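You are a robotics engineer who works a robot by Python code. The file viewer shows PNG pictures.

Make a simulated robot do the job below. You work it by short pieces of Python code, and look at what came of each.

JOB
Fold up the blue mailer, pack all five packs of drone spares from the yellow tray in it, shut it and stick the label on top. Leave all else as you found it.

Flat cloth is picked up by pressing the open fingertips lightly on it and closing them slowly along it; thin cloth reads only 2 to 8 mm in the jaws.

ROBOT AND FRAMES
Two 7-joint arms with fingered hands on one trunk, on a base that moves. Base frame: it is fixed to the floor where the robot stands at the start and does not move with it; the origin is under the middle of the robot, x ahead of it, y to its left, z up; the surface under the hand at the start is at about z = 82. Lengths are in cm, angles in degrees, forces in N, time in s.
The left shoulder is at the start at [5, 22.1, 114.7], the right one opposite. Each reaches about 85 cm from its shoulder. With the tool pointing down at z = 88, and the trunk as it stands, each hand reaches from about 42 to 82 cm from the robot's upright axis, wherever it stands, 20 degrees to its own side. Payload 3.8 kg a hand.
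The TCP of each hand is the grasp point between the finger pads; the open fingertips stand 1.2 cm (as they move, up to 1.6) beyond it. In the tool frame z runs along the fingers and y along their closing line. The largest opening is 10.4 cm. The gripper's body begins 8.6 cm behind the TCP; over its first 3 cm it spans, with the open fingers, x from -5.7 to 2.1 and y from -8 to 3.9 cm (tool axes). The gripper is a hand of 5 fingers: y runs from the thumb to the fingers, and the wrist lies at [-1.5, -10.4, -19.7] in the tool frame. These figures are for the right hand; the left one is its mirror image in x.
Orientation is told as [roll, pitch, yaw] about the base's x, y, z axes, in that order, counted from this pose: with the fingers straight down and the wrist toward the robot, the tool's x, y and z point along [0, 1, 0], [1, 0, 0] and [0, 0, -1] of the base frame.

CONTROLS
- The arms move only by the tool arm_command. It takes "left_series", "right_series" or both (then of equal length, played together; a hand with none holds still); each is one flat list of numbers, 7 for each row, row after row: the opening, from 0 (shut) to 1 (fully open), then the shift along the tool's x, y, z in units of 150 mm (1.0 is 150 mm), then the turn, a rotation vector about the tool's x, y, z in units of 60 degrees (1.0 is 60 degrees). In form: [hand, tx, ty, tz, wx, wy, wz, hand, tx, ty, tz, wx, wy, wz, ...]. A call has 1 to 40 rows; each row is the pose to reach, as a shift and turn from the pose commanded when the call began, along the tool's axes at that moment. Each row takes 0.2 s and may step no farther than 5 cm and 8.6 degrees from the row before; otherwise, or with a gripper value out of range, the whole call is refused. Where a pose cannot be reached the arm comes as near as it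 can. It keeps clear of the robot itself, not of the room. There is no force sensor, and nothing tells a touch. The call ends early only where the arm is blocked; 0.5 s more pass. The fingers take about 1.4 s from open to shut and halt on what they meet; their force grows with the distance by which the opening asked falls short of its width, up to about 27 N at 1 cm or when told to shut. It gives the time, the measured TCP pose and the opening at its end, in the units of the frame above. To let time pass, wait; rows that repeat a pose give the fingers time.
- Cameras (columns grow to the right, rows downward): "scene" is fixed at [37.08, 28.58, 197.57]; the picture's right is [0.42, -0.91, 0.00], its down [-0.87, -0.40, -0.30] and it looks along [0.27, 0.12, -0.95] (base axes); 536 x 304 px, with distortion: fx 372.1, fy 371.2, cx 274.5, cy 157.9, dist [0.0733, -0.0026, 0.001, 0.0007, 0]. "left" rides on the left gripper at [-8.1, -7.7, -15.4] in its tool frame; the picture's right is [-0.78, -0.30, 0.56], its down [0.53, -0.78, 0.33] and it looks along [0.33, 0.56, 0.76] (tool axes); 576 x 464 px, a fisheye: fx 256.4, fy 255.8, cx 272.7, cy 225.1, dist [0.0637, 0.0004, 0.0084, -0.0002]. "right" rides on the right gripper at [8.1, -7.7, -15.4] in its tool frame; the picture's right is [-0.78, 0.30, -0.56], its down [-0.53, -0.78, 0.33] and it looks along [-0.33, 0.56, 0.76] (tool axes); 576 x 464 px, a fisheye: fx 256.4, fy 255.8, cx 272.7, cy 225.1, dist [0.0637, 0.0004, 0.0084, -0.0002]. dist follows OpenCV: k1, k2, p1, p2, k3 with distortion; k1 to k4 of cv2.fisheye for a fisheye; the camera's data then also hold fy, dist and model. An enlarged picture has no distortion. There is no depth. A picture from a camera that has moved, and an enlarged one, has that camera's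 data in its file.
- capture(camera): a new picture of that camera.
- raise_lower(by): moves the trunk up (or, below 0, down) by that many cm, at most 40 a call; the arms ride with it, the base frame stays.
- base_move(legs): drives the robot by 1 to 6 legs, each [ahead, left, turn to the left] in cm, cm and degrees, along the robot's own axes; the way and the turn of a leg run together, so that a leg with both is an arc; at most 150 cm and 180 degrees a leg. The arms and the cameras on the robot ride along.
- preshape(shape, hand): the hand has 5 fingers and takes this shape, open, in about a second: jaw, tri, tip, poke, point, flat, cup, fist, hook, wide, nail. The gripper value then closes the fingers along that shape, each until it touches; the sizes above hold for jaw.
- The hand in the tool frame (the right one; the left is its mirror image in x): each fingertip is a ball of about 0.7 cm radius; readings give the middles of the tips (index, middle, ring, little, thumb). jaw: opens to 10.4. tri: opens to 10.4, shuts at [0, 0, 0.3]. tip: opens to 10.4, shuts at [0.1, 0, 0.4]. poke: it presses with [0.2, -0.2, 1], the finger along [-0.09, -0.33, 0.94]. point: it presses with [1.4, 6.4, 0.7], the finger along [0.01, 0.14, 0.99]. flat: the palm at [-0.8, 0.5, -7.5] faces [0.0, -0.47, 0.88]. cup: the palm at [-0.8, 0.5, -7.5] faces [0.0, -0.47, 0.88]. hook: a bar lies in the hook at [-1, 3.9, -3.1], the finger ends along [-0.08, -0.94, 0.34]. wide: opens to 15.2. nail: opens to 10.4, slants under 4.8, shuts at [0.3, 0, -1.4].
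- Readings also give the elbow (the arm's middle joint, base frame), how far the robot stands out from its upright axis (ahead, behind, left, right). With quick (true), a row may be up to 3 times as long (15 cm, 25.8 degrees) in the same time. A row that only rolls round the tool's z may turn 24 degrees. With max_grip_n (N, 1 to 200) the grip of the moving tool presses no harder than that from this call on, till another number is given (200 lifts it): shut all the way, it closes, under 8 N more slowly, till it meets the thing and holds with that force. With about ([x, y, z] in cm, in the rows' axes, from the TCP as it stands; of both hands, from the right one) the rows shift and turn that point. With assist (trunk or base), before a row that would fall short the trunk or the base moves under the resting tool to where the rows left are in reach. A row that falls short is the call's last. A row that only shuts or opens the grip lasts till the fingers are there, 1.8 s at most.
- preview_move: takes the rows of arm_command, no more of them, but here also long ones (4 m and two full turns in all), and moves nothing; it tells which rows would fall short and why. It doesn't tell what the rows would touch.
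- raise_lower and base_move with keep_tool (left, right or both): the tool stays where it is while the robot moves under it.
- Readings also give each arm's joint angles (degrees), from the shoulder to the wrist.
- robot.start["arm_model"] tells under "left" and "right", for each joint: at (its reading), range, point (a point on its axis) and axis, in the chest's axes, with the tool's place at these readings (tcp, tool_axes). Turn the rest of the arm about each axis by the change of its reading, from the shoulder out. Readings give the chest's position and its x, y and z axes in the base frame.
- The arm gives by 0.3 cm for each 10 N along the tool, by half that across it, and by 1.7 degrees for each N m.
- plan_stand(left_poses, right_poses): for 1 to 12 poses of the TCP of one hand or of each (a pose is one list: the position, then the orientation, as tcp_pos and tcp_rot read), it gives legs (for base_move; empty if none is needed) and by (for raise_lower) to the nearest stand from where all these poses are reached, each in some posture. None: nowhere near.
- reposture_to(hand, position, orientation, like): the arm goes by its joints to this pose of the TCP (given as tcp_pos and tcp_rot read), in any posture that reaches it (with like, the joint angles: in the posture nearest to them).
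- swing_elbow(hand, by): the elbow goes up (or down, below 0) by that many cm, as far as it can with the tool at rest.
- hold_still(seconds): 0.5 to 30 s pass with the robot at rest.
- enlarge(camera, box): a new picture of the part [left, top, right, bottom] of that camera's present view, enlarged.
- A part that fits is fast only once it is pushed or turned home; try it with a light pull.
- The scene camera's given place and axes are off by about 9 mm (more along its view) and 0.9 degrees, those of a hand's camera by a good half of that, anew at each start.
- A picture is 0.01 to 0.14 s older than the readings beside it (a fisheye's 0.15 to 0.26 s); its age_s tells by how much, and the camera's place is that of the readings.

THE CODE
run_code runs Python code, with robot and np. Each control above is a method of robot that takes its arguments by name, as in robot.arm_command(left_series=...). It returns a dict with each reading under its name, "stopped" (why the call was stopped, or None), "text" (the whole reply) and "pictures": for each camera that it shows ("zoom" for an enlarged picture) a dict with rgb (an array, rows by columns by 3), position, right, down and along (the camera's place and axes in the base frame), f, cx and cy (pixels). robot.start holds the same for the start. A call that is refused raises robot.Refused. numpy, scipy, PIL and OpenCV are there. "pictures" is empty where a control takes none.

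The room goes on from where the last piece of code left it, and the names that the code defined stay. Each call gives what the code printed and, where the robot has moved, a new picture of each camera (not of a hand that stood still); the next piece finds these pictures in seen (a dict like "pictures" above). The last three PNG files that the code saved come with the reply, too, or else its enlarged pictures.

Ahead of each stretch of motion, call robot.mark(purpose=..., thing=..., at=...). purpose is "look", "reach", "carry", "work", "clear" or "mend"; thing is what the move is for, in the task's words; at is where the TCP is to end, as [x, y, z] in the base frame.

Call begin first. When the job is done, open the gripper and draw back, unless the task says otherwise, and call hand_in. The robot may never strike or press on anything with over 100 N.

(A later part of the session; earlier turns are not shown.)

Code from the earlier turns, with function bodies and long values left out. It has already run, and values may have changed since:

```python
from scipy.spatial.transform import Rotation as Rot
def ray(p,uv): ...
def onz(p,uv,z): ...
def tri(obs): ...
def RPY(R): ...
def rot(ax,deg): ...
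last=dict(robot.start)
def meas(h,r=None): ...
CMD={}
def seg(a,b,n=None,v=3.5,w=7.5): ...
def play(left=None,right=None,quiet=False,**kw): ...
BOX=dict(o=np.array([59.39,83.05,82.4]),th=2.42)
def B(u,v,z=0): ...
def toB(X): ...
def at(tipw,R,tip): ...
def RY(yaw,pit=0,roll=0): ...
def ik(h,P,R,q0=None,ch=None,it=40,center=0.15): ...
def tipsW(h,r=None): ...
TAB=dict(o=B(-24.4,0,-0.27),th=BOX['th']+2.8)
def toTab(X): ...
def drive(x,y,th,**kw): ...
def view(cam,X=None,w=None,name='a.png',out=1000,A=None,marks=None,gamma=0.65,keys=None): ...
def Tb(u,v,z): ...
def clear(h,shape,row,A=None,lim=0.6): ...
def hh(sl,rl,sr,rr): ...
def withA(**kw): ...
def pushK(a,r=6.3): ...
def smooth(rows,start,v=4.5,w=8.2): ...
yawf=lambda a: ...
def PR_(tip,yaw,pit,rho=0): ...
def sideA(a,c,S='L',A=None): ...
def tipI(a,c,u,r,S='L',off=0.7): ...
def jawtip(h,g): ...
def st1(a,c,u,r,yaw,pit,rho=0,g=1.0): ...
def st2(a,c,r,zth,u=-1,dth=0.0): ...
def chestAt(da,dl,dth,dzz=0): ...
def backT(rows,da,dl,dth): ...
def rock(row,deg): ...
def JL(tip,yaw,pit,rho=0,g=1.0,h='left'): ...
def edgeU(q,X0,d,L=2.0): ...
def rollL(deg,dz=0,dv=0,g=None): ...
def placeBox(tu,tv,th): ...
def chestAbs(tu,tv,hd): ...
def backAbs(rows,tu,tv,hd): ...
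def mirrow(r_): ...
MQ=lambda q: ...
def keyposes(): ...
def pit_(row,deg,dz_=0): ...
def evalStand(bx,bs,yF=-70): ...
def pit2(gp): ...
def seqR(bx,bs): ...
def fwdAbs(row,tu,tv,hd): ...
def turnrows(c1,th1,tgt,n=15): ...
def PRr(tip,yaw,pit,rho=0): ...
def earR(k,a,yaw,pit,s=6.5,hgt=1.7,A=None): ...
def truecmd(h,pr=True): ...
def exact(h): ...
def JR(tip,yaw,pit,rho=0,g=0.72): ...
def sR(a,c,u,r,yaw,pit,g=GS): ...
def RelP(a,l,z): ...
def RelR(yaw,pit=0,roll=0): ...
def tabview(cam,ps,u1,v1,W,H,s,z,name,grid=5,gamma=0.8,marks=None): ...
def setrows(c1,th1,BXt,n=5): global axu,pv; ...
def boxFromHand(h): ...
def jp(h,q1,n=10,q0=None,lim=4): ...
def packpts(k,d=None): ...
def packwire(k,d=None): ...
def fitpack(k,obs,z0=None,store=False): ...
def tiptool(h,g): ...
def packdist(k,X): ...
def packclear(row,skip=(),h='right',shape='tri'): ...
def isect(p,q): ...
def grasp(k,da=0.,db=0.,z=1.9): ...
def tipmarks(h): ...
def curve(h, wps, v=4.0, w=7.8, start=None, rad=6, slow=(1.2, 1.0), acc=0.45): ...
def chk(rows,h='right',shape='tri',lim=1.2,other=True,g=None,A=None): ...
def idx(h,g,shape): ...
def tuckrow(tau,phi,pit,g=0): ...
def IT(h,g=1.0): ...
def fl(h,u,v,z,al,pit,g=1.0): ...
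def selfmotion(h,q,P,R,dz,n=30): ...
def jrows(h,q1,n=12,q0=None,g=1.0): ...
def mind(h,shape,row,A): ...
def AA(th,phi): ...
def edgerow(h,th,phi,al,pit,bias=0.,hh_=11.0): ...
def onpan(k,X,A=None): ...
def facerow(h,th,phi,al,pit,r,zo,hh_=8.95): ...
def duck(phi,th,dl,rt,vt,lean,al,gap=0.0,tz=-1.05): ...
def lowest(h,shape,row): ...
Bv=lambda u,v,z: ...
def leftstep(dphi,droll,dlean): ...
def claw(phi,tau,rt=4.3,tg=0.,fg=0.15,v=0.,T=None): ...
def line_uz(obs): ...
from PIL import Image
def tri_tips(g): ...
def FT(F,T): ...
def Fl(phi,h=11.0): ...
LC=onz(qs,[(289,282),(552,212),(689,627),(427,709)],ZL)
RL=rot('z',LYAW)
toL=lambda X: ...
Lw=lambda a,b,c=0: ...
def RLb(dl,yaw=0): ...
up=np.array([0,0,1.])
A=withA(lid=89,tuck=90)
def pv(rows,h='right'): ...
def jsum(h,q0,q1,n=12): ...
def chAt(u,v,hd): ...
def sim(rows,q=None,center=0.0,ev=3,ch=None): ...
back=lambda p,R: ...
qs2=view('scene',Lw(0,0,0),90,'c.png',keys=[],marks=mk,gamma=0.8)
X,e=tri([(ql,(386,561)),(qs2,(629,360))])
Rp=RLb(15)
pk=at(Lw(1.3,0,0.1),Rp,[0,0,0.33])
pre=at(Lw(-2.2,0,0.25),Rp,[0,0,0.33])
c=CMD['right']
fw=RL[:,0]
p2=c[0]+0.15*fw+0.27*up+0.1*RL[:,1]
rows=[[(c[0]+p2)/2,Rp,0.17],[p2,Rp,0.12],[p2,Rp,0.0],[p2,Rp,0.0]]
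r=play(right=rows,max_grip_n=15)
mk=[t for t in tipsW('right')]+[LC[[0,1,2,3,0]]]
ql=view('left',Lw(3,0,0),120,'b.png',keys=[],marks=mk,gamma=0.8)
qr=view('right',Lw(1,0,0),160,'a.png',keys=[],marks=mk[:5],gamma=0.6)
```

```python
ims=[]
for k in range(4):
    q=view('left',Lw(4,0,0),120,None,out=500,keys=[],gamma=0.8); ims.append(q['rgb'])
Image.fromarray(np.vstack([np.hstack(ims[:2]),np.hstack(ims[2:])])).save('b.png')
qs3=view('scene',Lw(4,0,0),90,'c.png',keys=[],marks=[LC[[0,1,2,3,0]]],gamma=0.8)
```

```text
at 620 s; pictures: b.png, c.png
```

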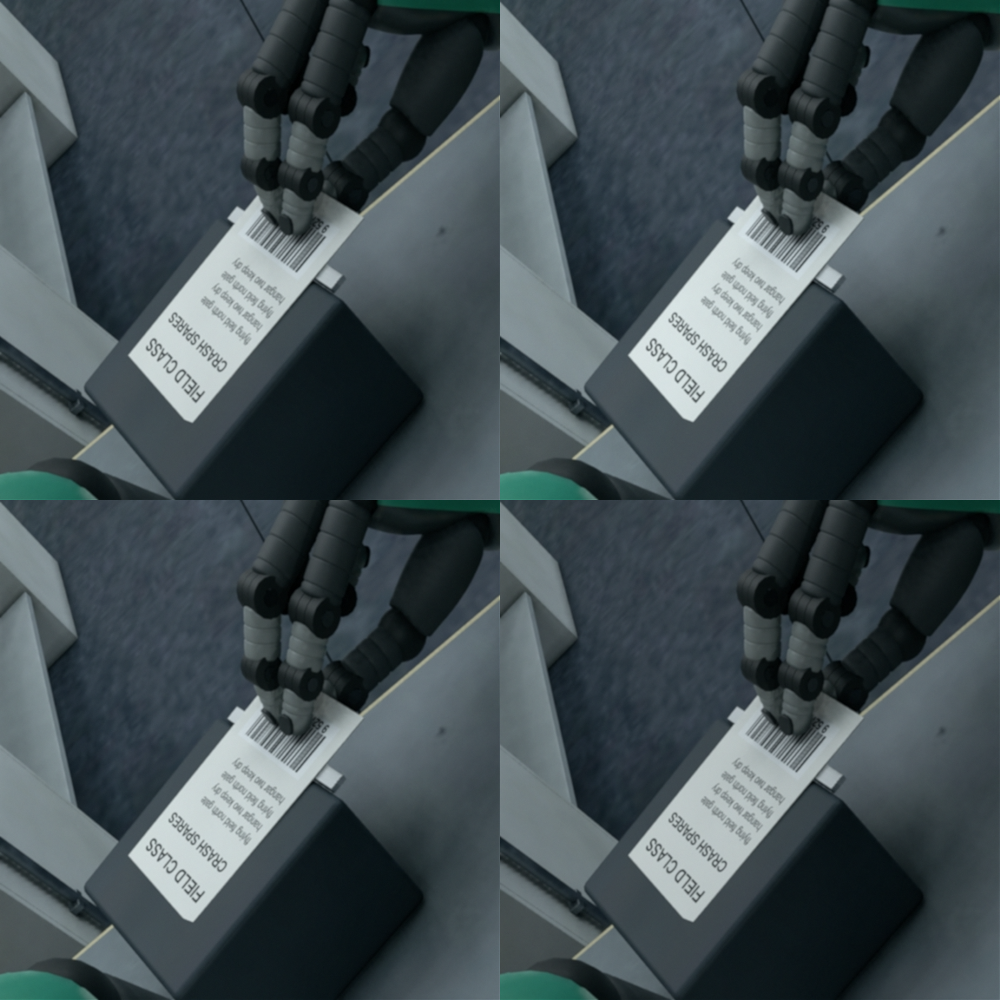

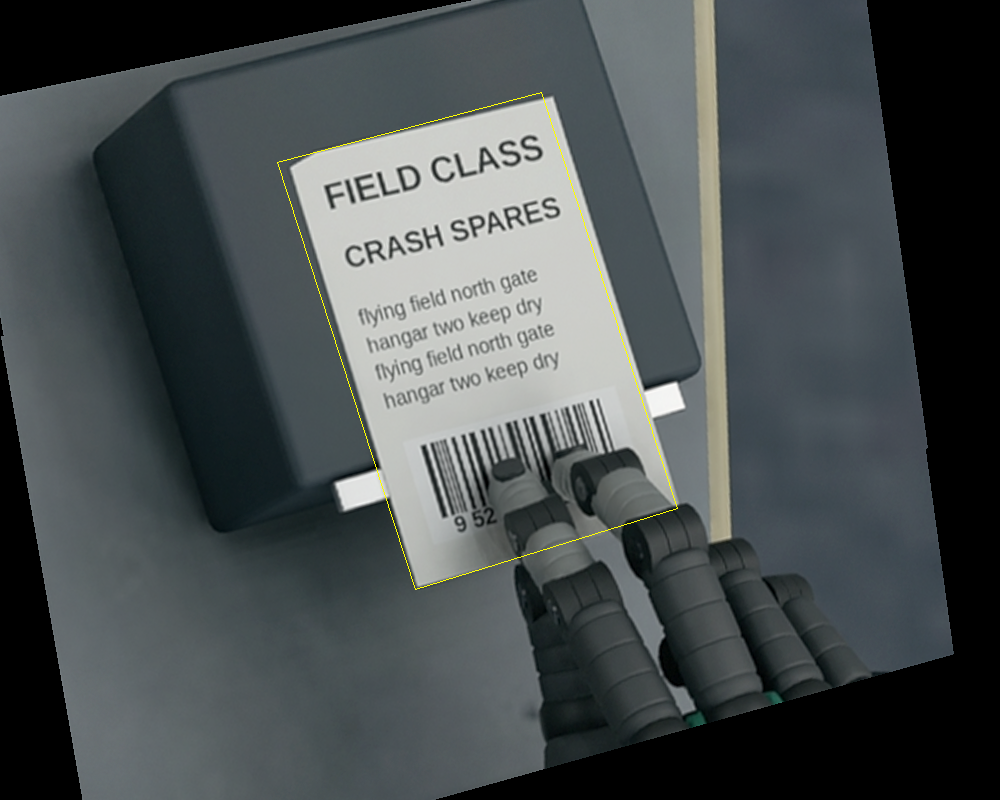

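```python
c=CMD['right']
rows=curve('right',[(c[0]+1.5*up-0.8*fw,RLb(11),0),(c[0]+7*up-2.5*fw+2*RL[:,1],RLb(11,-4),0)],v=1.8,rad=2,slow=(0.5,1.0),acc=0.35)
print(len(rows),pv(rows))
robot.mark(purpose='carry',thing='label',at=rows[-1][0].tolist())
r=play(right=rows); print(r['right_fingertips'])
p,R=meas('right'); mk=[t for t in tipsW('right')]
Xc=p+R@np.array([0,0,4.5])
ql=view('left',Xc,130,'b.png',keys=[],marks=mk,gamma=0.8)
qr=view('right',Xc,200,'a.png',keys=[],marks=mk[:5],gamma=0.6)
qs3=view('scene',Xc,90,'c.png',keys=[],marks=mk,gamma=0.8)
```

```text
7 every row is in reach
t 623.6 stopped None
left [60.57 23.05 98.65] [  0.   -0.1 -80. ] w 9.6 jaw err [ 0.19 -0.25  0.  ] 0.6 q [71, 36, -36, 75, 91, -100, -58]
right [60.09 -8.29 96.75] [  0.3 -78.6  22.8] w 0.01 tri err [-0.08 -0.25 -0.17] 0.5 q [78, 58, -115, 124, -71, -80, 126]
[[0.79, 0.37, 0.39], [-0.96, 0.4, 0.27], [-2.52, -0.41, -6.62], [-3.66, -0.59, -7.08], [-0.12, -0.6, 0.16]]
at 627 s; pictures: scene, right, b.png, a.png, c.png
```

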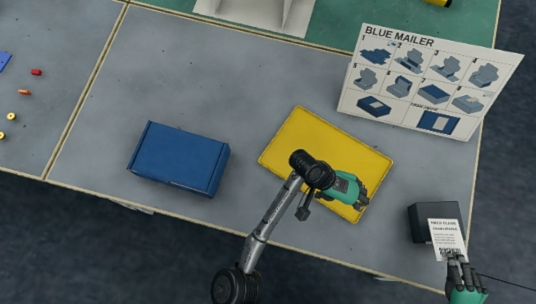

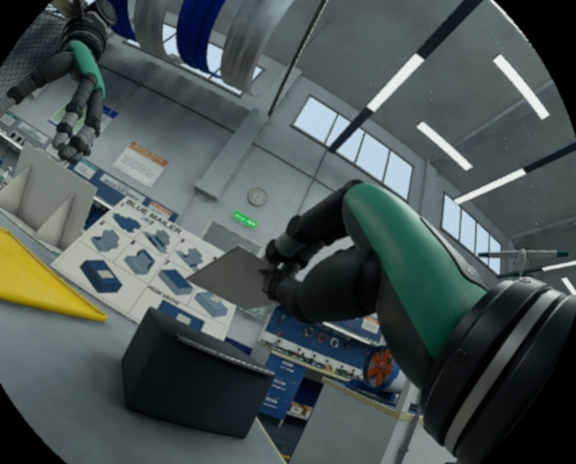

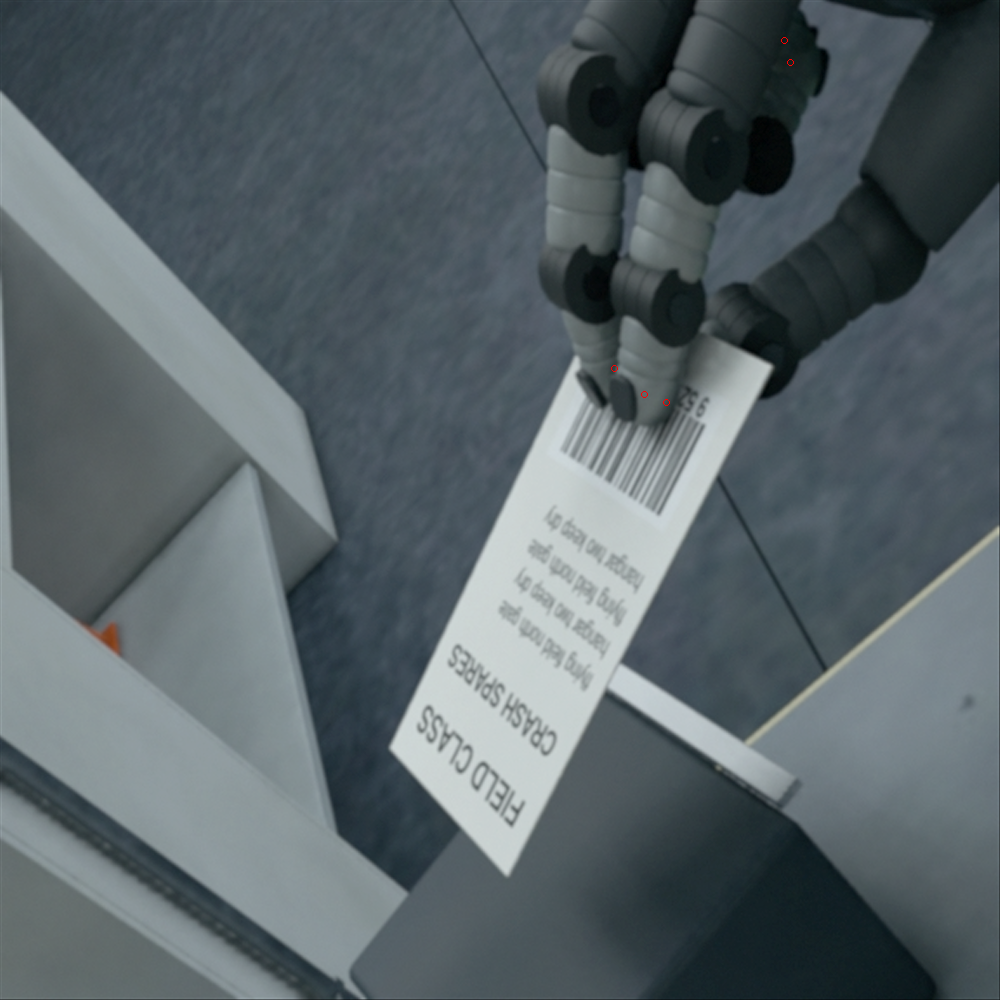

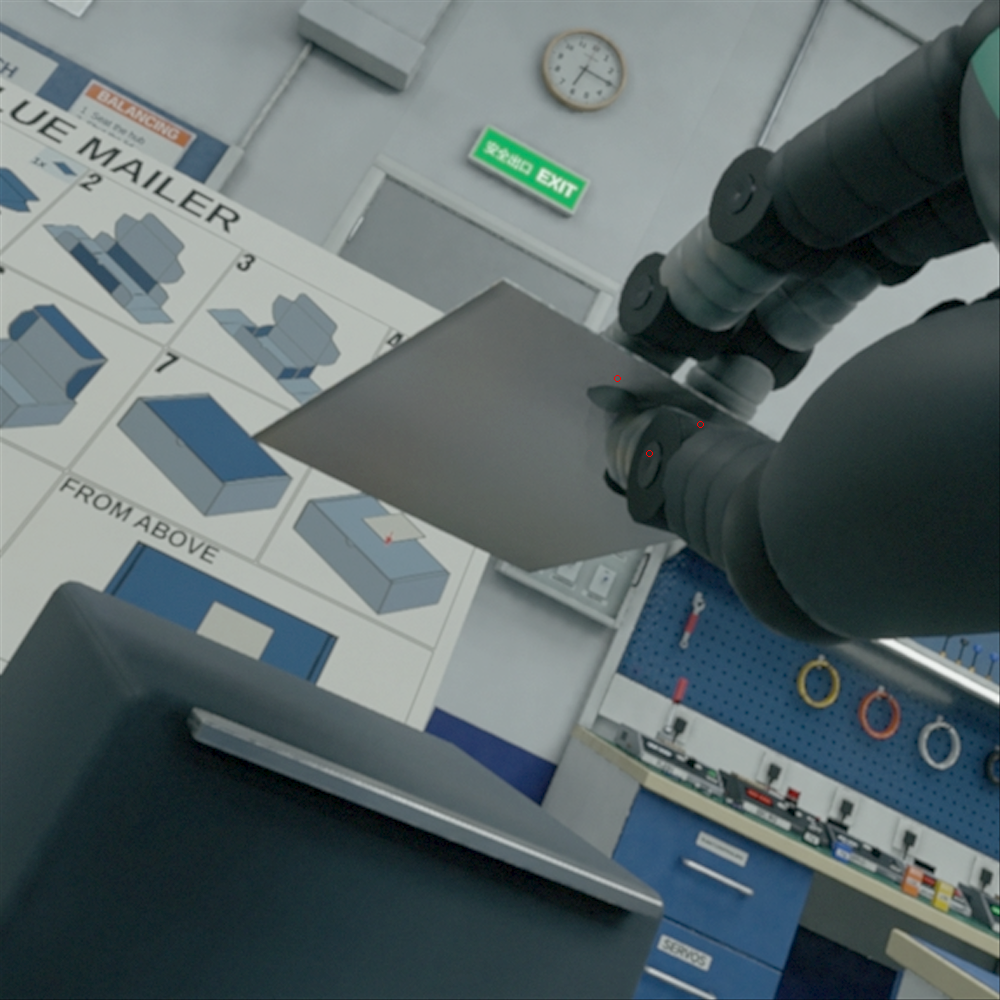

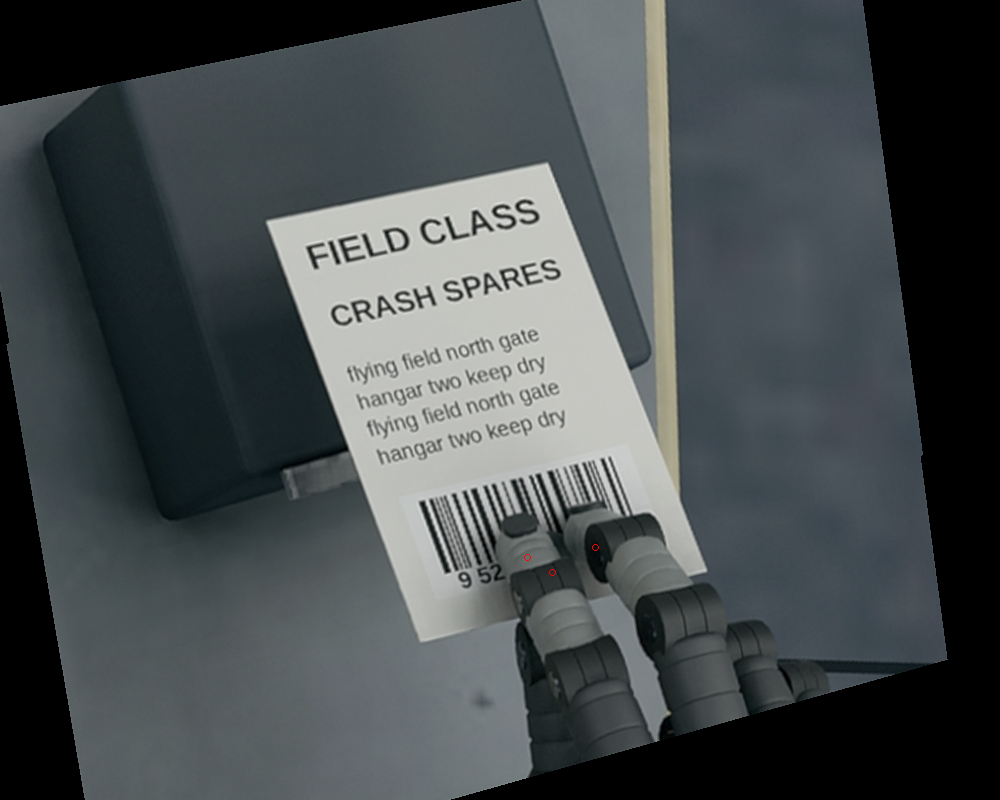

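```python
from scipy.optimize import least_squares
LM=np.array([[11.4,3.8,0],[11.4,-3.8,0],[0,-3.8,0],[0,3.8,0]])
def fitlab(obs,x0):
    def res(x):
        P=x[:3]+LM@Rot.from_rotvec(x[3:]).as_matrix().T; o=[]
        for q,pts,w in obs:
            for i,uv in pts.items():
                d=ray(q,uv)[0]; v=P[i]-q['position']; o+=list(w*(v-d*(v@d)))
        return o
    s=least_squares(res,x0); return s.x[:3],Rot.from_rotvec(s.x[3:]).as_matrix(),np.abs(s.fun).max()
p,R=meas('right')
os_=(qs3,{0:(266,220),1:(548,162),2:(707,572),3:(420,642)},1); ol_=(ql,{0:(510,876),1:(389,748),3:(773,365)},0.7); or_=(qr,{0:(255,438),1:(532,570),3:(504,279)},1)
for obs in ([os_,ol_,or_],[os_,or_],[os_,ol_]):
    o_,RLab,e=fitlab(obs,np.r_[p,0,0.2,0.4]); LT=((o_+LM@RLab.T)-p)@R; print(LT.round(2).tolist(),round(e,2),Rot.from_matrix(RLab).as_euler('xyz',degrees=True).round(1))
o_,RLab,e=fitlab([os_,ol_,or_],np.r_[p,0,0.2,0.4]); oT=(o_-p)@R; RTl=R.T@RLab; print(oT,RTl.round(3))
```

```text
[[4.01, -0.68, 10.28], [-3.59, -0.38, 10.36], [-3.68, 0.3, -1.02], [3.91, -0.0, -1.1]] 0.23 [-2.2 14.8 23.6]
[[3.98, -0.6, 10.38], [-3.62, -0.34, 10.44], [-3.69, 0.27, -0.94], [3.9, 0.02, -1.0]] 0.16 [-1.8 14.5 23.5]
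[[4.11, -0.73, 10.29], [-3.48, -0.39, 10.37], [-3.56, 0.44, -1.0], [4.03, 0.1, -1.08]] 0.22 [-2.4 15.6 23.5]
[ 0.12  0.15 -1.06] [[ 0.01  1.    0.04]
 [-0.06 -0.04  1.  ]
 [ 1.   -0.01  0.06]]
at 627 s; pictures: none, as the robot has not moved
```

```python
ZLID=7.8
def labpose(th,du=0,dv=0,dz=0,yaw=0):
    Rl=rot('z',BOX['th']+yaw)@rot('y',th); far=B(5.8+du,-2.0+dv,ZLID+dz); o=far-Rl@np.array([11.4,0,0])
    R_=Rl@RTl.T; return [o-R_@oT,R_,0.0]
pl=labpose(20,dz=0.1); print(toB(pl[0]),toTab(pl[0]),RPY(pl[1])); print(clear('right','tri',pl,A=A,lim=1.5)); print(clear('right','tri',[pl[0],pl[1],0.12],A=A,lim=1.5))
x,y,h0=last['robot x, y, heading']; o=np.array([x,y,0])
for BU,BV in [(-36,-30),(-38,-24),(-38,-18)]:
    ch3=chAt(BU,BV,0); n=Tb(BU,BV,0); n[2]=0; Rz=rot('z',TAB['th']-h0)
    st=[n+Rz@(CMD['right'][0]-o),Rz@CMD['right'][1],0]; hv=labpose(18,dz=2.5)
    rr=curve('right',[(hv[0],hv[1],0),(pl[0],pl[1],0)],start=st,v=3,rad=2)
    print(BU,BV); sim(rr,ch=ch3,ev=4)
    q,e=ik('left',at(B(5.0,-2,8.7),RY(-88),[-0.6,5.9,0.3]),RY(-88),ch=ch3,center=0); print('left',q.round(),e)
```

```text
[-3.94 -2.12 11.35] [ 12.91 -14.28  11.62] [  7.08 -73.26   0.12]
F:th1 1.1 F:th2 1.2 lid:th1 1.4 lid:th2 1.0 lid:th3 1.1 tuck:th1 1.4 tuck:th2 1.1
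F:th1 0.8 F:th2 0.7 lid:th1 1.2 lid:th2 0.5 lid:th3 0.5 lid:thT 1.5 tuck:th1 1.2 tuck:th2 0.6 tuck:th3 1.2
-36 -30
   0 [ 14. -40.  15.] [77, 55, -114, 124, -70, -82, 123] 0.0
   4 [ 14. -29.  14.] [71, 30, -107, 116, -61, -95, 106] 0.0
   8 [ 13. -18.  14.] [65, 5, -102, 96, -57, -102, 97] 0.0
   11 [ 13. -14.  12.] [61, -5, -101, 85, -56, -102, 97] 0.0
left [ 68.  35. -37.  66.  88. -95. -68.] 2.325676319261824e-14
-38 -24
   0 [ 13. -34.  15.] [77, 54, -114, 124, -69, -82, 123] 0.0
   4 [ 13. -24.  14.] [71, 29, -106, 114, -59, -95, 106] 0.0
   8 [ 13. -14.  13.] [65, 7, -101, 96, -55, -102, 99] 0.0
   9 [ 13. -14.  12.] [64, 7, -102, 95, -55, -101, 99] 0.0
left [ 71.  27. -41.  61.  85. -92. -66.] 4.848668518953585e-14
-38 -18
   0 [ 13. -28.  15.] [77, 54, -114, 124, -69, -83, 122] 0.0
   4 [ 13. -18.  14.] [70, 28, -105, 113, -58, -98, 104] 0.0
   7 [ 13. -14.  12.] [66, 18, -103, 105, -56, -102, 101] 0.0
left [ 72.  21. -43.  61.  83. -89. -61.] 4.141351601501743e-14
at 627 s; pictures: none, as the robot has not moved
```

```python
n=Tb(-38,-27,0)
hv=labpose(18,dz=2.2)
robot.mark(purpose='carry',thing='label',at=hv[0].tolist())
r=drive(n[0],n[1],TAB['th'])
print(toB(meas('right')[0]),toB(tipsW('left')).round(1))
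p,R=meas('right'); LW=p+(oT+LM@RTl.T)@R.T
A=withA(lid=89,tuck=90,F=90)
qs4=view('scene',B(0,-6,7),170,'c.png',A=A,keys=['lid'],marks=[LW[[0,1,2,3,0]]],gamma=0.7)
ql=view('left',None,None,'b.png',A=A,keys=['lid'],marks=[LW[[0,1,2,3,0]]],gamma=0.6)
qr=view('right',None,None,'a.png',A=A,keys=['lid'],marks=[LW[[0,1,2,3,0]]],gamma=0.6)
```

```text
robot [3.68, 47.51, 9.9]
t 630.0 stopped None
left [55.63 76.11 98.68] [  0.    0.  -79.5] w 9.6 jaw err [ 0.18 -0.24  0.03] 0.4 q [71, 36, -36, 75, 91, -100, -58]
right [55.46 44.7  96.58] [  0.8 -78.5  22.4] w 0.01 tri err [ 0.06 -0.31 -0.34] 0.8 q [77, 58, -115, 124, -71, -81, 125]
[ -3.78 -26.27  14.23] [[ 0.4 -1.  16. ]
 [ 2.2 -1.1 16. ]
 [ 3.8 -1.1 16.3]
 [ 5.3 -0.7 18.2]
 [ 0.6 10.8 16.2]]
at 634 s; pictures: scene, right, left, c.png, b.png, a.png
```

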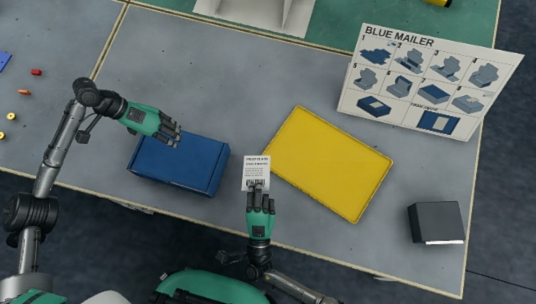

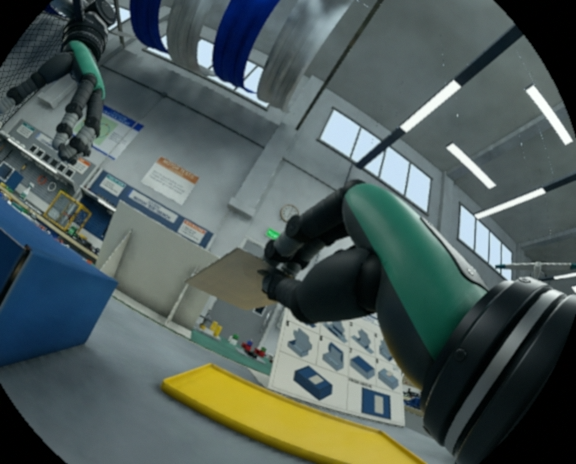

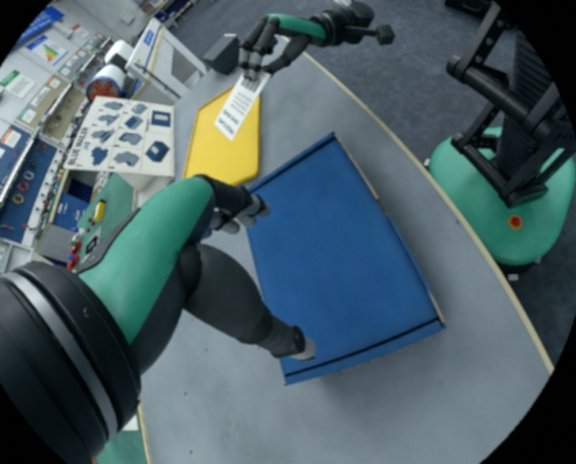

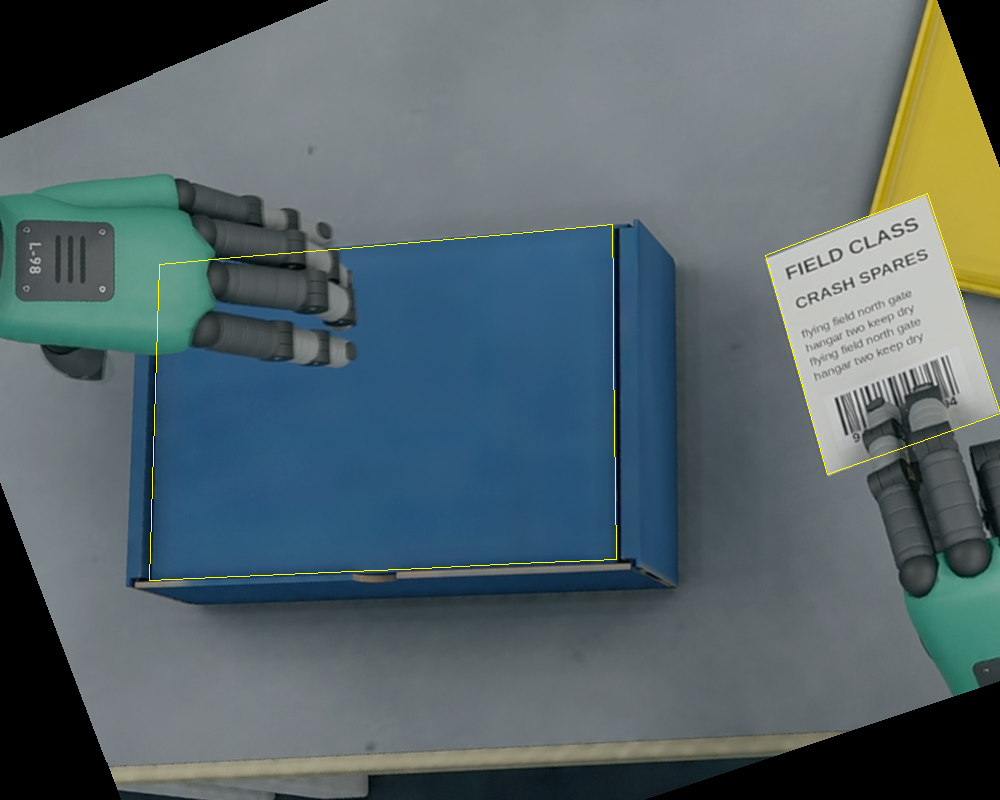

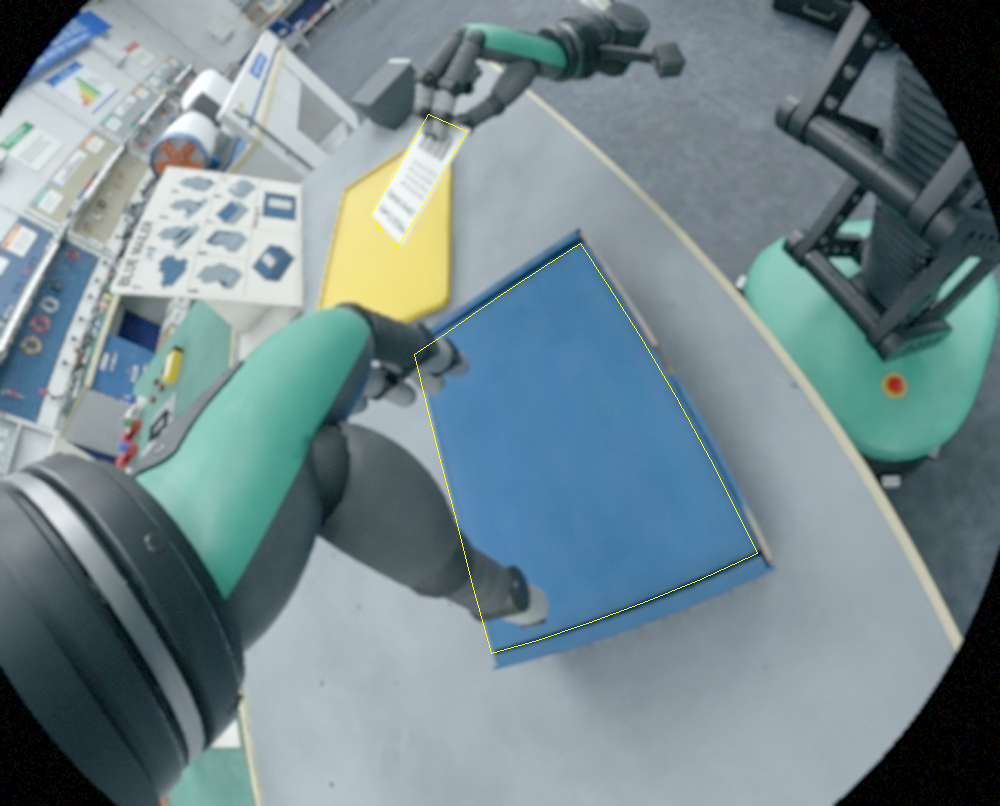

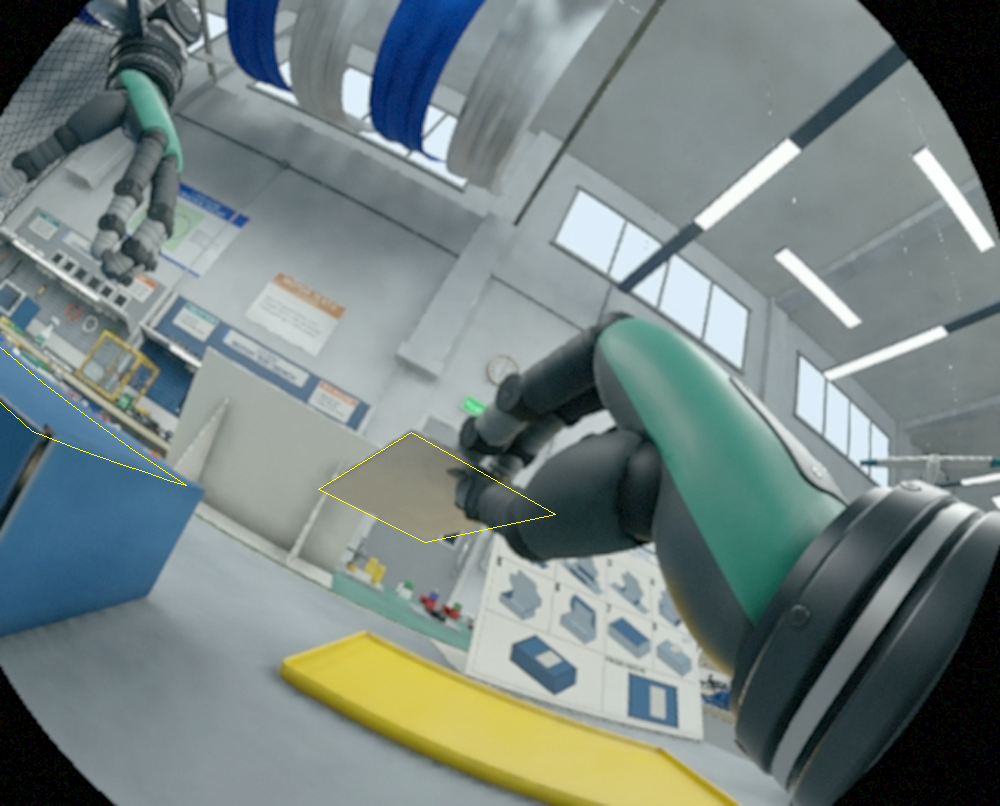

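```python
print(last['left_fingertips'])
IXL=np.array(last['left_fingertips'][0]); RLf=RY(-88)
h1=labpose(17,dv=-3,dz=3.2,yaw=1); hv=labpose(20,dz=1.0)
rowsR=curve('right',[(h1[0],h1[1],0),(hv[0],hv[1],0)],v=3.2,rad=4,slow=(1.0,0.6))
pL=at(B(5.1,-2,11.8),RLf,IXL)
rowsL=curve('left',[(at(B(5.0,-1.8,16.0),RLf,IXL),RLf,1.0),(pL,RLf,1.0)],v=1.0,rad=2.5,slow=(0.6,0.6))
nn=max(len(rowsL),len(rowsR)); print(len(rowsL),len(rowsR))
rowsL=[list(CMD['left'])]*(nn-len(rowsL))+rowsL; rowsR=rowsR+[rowsR[-1]]*(nn-len(rowsR))
for a_,b_ in zip(rowsL,rowsR):
    LWb=toB(b_[0]+(oT+LM@RTl.T)@b_[1].T); print(toB(a_[0]+a_[1]@IXL).round(1),LWb[0].round(1),hh('jaw',a_,'tri',b_),clear('right','tri',b_,A=A,lim=1.2))
print(pv(rowsR),pv(rowsL,'left'))
```

```text
[[-0.65, 5.79, 0.33], [1.1, 5.9, 0.36], [2.73, 6.01, 0.03], [4.24, 5.67, -1.87], [-0.01, -5.99, 0.09]]
9 11
[ 0.3 -0.8 16. ] [  4.8 -18.3  11.9] 21.7 idx2/idxT 
[ 0.3 -0.8 16. ] [  4.9 -16.7  11.8] 19.9 idx2/idxT 
[ 1.  -0.9 16. ] [  5.1 -14.2  11.7] 17.3 idx2/idxT 
[ 2.  -1.1 16. ] [  5.2 -11.5  11.5] 14.5 idx2/idxT 
[ 2.9 -1.3 16. ] [ 5.4 -8.8 11.4] 12.0 idx3/idxT 
[ 3.8 -1.5 15.8] [ 5.5 -6.1 11.3] 9.9 idxT/idxT 
[ 4.5 -1.7 15.3] [ 5.6 -3.4 11.1] 8.3 idxT/idxT 
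[ 4.9 -1.9 14.4] [ 5.8 -1.2 10.7] 7.5 idxT/idxT 
[ 5.1 -1.9 13.5] [5.8 0.3 9.9] 7.2 idx3/idxT 
[ 5.1 -2.  12.5] [5.8 1.2 9.2] 7.2 idx3/idxT 
[ 5.1 -2.  11.8] [5.8 1.8 8.8] 7.1 idx3/midT 
every row is in reach every row is in reach
at 636 s; pictures: scene
```

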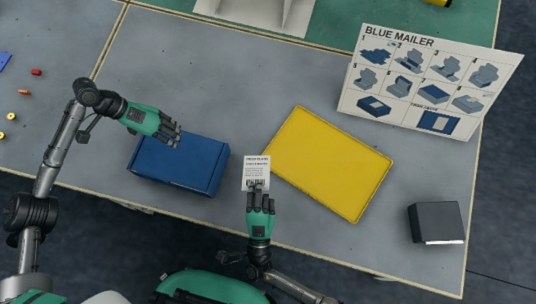

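```python
robot.mark(purpose='carry',thing='label',at=hv[0].tolist())
r=play(left=rowsL,right=rowsR)
p,R=meas('right'); LW=p+(oT+LM@RTl.T)@R.T; print(toB(LW).round(2)); print(toB(tipsW('left')).round(2))
TG=np.array([B(5.7,1.8,ZLID),B(5.7,-5.8,ZLID),B(-5.7,-5.8,ZLID),B(-5.7,1.8,ZLID),B(5.7,1.8,ZLID)])
qs4=view('scene',B(0,-1,7),130,'c.png',A=A,keys=['lid'],marks=[LW[[0,1,2,3,0]]],gamma=0.7)
ql=view('left',B(0,-2,9),220,'b.png',A=A,keys=['lid'],marks=[LW[[0,1,2,3,0]]],gamma=0.6)
qr=view('right',B(2,-2,9),200,'a.png',A=A,keys=['lid'],marks=[LW[[0,1,2,3,0]]],gamma=0.6)
```

```text
t 638.8 stopped None
left [60.73 75.61 94.41] [ -0.1  -0.1 -79.9] w 9.6 jaw err [ 0.3  -0.19 -0.07] 0.2 q [76, 27, -40, 57, 86, -96, -68]
right [52.16 68.48 94.48] [  6.5 -72.9  -0.1] w 0.01 tri err [ 0.28 -0.1  -0.12] 0.9 q [58, 2, -95, 89, -60, -97, 95]
[[ 6.1   1.52  8.61]
 [ 5.99 -6.08  8.63]
 [-4.69 -5.93 12.6 ]
 [-4.59  1.67 12.58]]
[[ 5.37 -2.23 11.74]
 [ 7.12 -2.28 11.71]
 [ 8.75 -2.33 12.04]
 [10.25 -1.94 13.93]
 [ 5.61  9.57 11.96]]
at 643 s; pictures: scene, right, left, c.png, b.png, a.png
```

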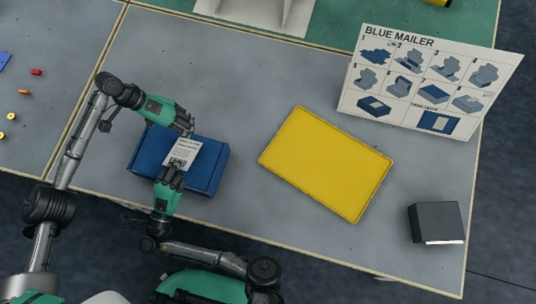

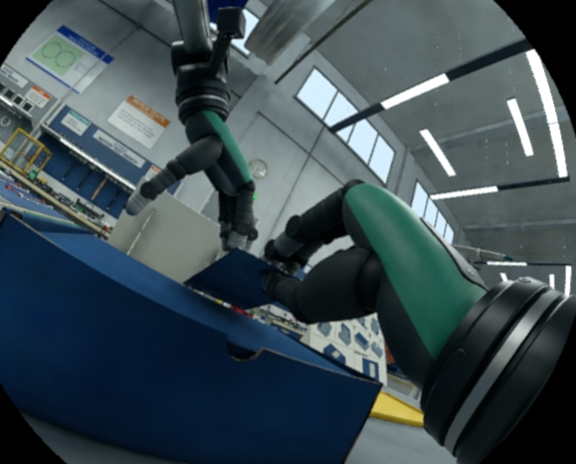

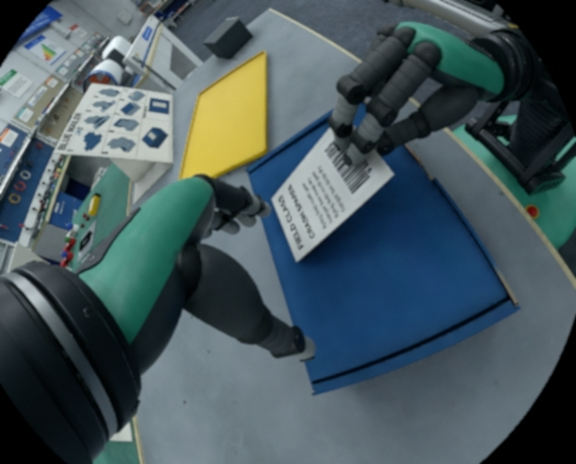

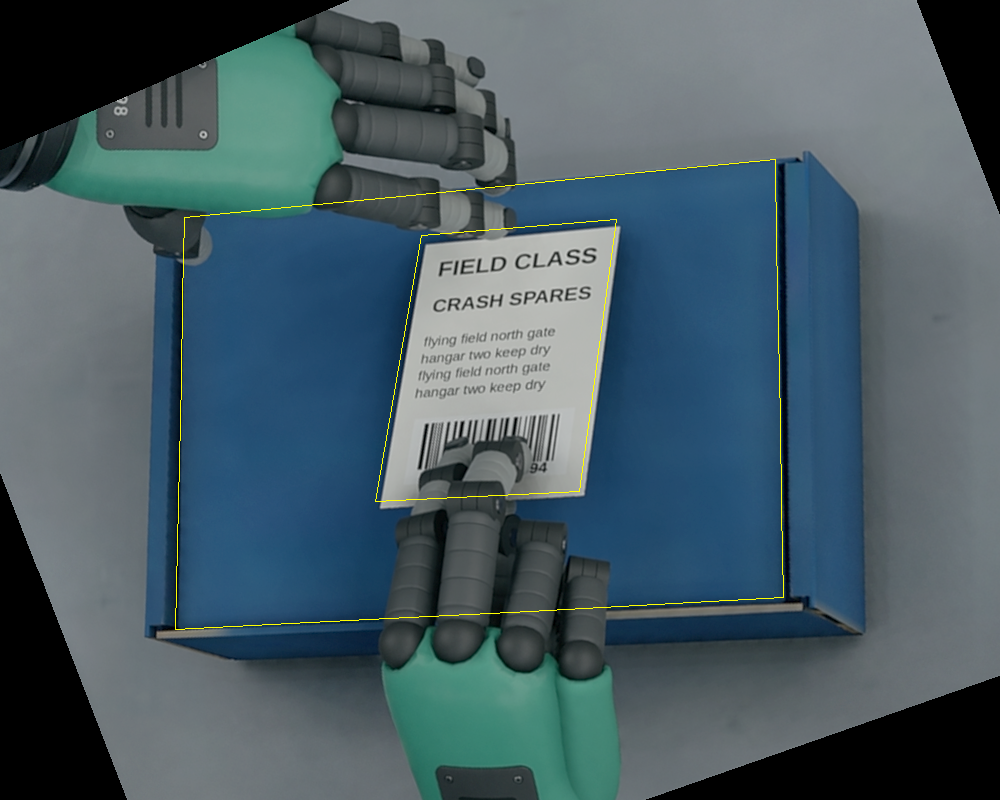

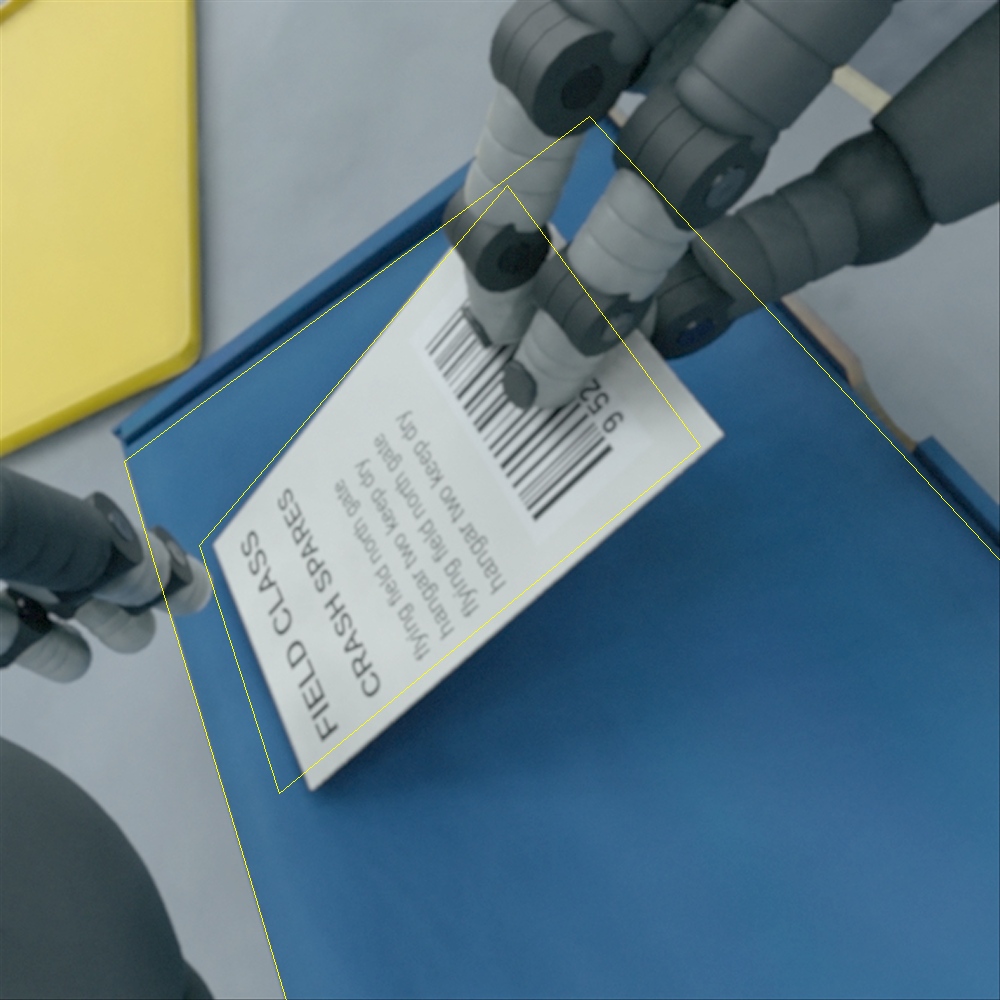

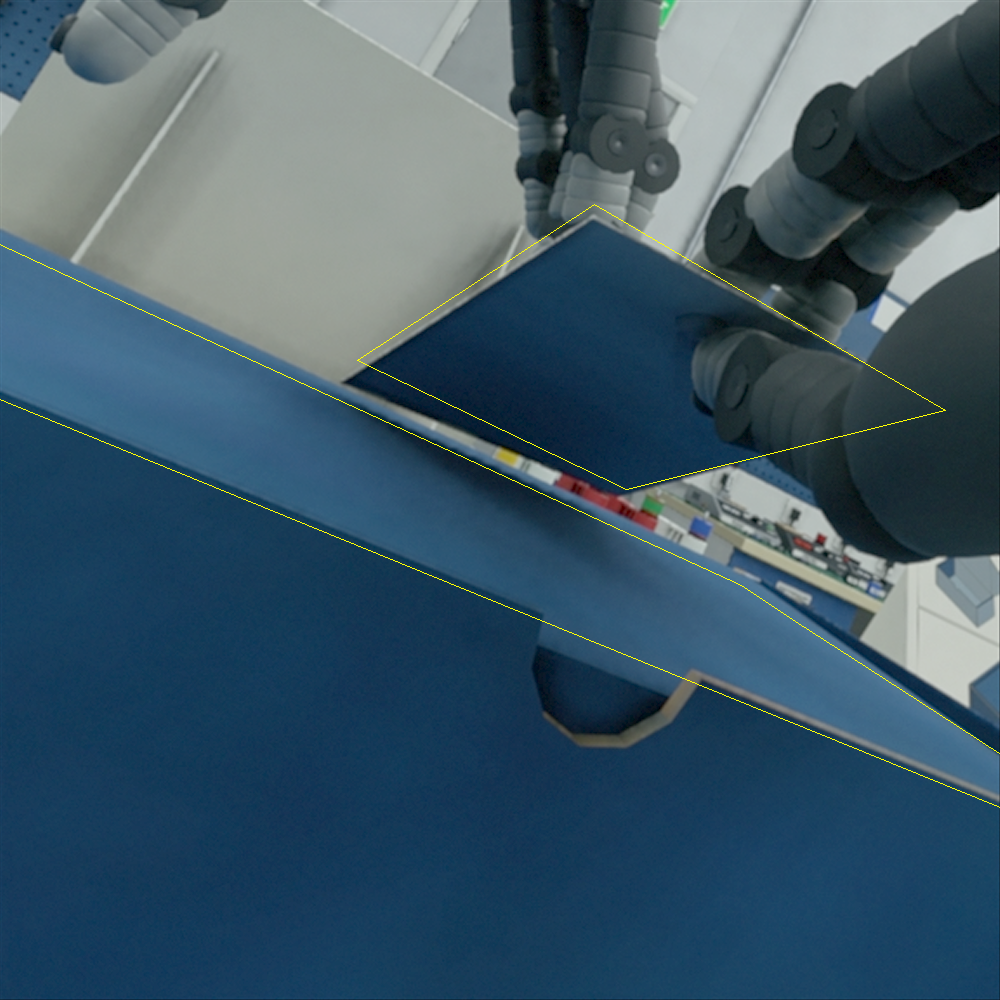

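```python
os_=(qs4,{0:(426,244),1:(620,226),2:(584,495),3:(381,508)},1); ol_=(ql,{0:(312,790),1:(213,543),3:(724,434)},0.7); or_=(qr,{0:(342,381),1:(628,496),3:(593,218)},1)
for obs in ([os_,ol_,or_],[os_,or_],[os_,ol_]):
    o_,RLab,e=fitlab(obs,np.r_[p,0,0.3,0.15]); print(toB(o_+LM@RLab.T).round(2).tolist(),round(e,2),Rot.from_matrix(rot('z',-BOX['th'])@RLab).as_euler('xyz',degrees=True).round(1))
print('back-right lid corner',toB(tri([(qs4,(778,163)),(ql,(130,444))])[0]).round(2))
def onU(q,uv,u):
    d=ray(q,uv)[0]@rot('z',BOX['th']); o=toB(q['position']); return (o+d*(u-o[0])/d[0]).round(2)
print('back edge',onU(qr,(0,231),8.1),onU(qr,(300,364),8.1),onU(qr,(700,560),8.1))
print('front edge of lid',onU(qr,(545,647),-8.0),onU(qr,(665,695),-8.0),'wall top',onU(qr,(700,673),-8.3),onU(qr,(0,392),-8.3))
print('lid outline scene',toB(onz(qs4,[(778,163),(184,221),(177,629),(785,598)],82.35+7.7)).round(2))
```

```text
[[5.75, 1.52, 8.14], [5.8, -6.08, 8.41], [-4.81, -6.0, 12.6], [-4.86, 1.59, 12.33]] 0.15 [-2.2 21.5 -0.4]
[[5.83, 1.5, 8.18], [5.85, -6.09, 8.41], [-4.78, -5.99, 12.54], [-4.8, 1.61, 12.3]] 0.14 [-1.9 21.2 -0.6]
[[5.75, 1.5, 8.15], [5.79, -6.1, 8.33], [-4.81, -6.05, 12.53], [-4.85, 1.55, 12.35]] 0.15 [-1.5 21.6 -0.3]
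back-right lid corner [  7.64 -11.95   7.81]
back edge [8.1  9.28 7.77] [8.1  2.29 7.9 ] [  8.1  -10.18   7.67]
front edge of lid [-8.    0.8   7.28] [-8.   -0.92  7.28] wall top [-8.3  -1.05  7.7 ] [-8.3   7.01  7.64]
lid outline scene [[  7.81 -11.9    7.7 ]
 [  7.83  11.68   7.7 ]
 [ -8.    11.6    7.7 ]
 [ -8.02 -11.85   7.7 ]]
at 643 s; pictures: none, as the robot has not moved
```

```python
o_,RLab,e=fitlab([os_,ol_,or_],np.r_[p,0,0.3,0.15]); far0=o_+RLab@np.array([11.4,0,0])
Rt=rot('z',BOX['th'])@rot('y',19.5); far1=B(5.62,-2.15,7.80); D=Rt@RLab.T
c=CMD['right']; tgt=[far1+D@(c[0]-far0),D@c[1],0.0]; print(toB(tgt[0])-toB(c[0]),clear('right','tri',[tgt[0],tgt[1],0.08],A=withA(lid=90.5,tuck=90,F=90),lim=1.0))
ix=tri([(qs4,(492,224))]+[(ql,(180,585))])[0]; print('left index seen',toB(ix).round(2),'read',toB(tipsW('left')[0]).round(2))
cl=CMD['left']; dL=(B(5.37-0.2,-2.1,8.85)-B(*toB(tipsW('left')[0])))
rowsR=seg(c,tgt,n=3)+[tgt]*3
rowsL=[[cl[0]+dL*s,cl[1],1.0] for s in (0.2,0.45,0.68,0.85,0.95,1.0)]
robot.mark(purpose='carry',thing='label',at=tgt[0].tolist())
r=play(left=rowsL,right=rowsR); print(toB(tipsW('left')).round(2))
qs4=view('scene',B(0,-1,7),130,'c.png',A=A,keys=[],marks=[],gamma=0.7)
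ql=view('left',B(4,-2,8),150,'b.png',A=A,keys=[],marks=[],gamma=0.6)
qr=view('right',B(3,-2,9),130,'a.png',A=A,keys=[],marks=[],gamma=0.55)
```

```text
[-0.29  0.05 -0.82] F:th2 0.8
left index seen [ 5.3  -2.48 11.97] read [ 5.37 -2.23 11.74]
t 644.7 stopped None
left [60.46 75.64 91.58] [ -0.1  -0.1 -79.9] w 9.6 jaw err [ 0.25 -0.26 -0.01] 0.2 q [72, 28, -40, 57, 85, -94, -70]
right [51.81 68.32 93.6 ] [ 14.6 -74.5  -7.9] w 0.01 tri err [ 0.23 -0.28 -0.17] 0.7 q [57, 1, -96, 86, -62, -98, 99]
[[ 5.1  -2.16  8.91]
 [ 6.86 -2.21  8.88]
 [ 8.49 -2.27  9.21]
 [ 9.99 -1.87 11.1 ]
 [ 5.34  9.63  9.13]]
at 649 s; pictures: scene, right, left, c.png, b.png, a.png
```

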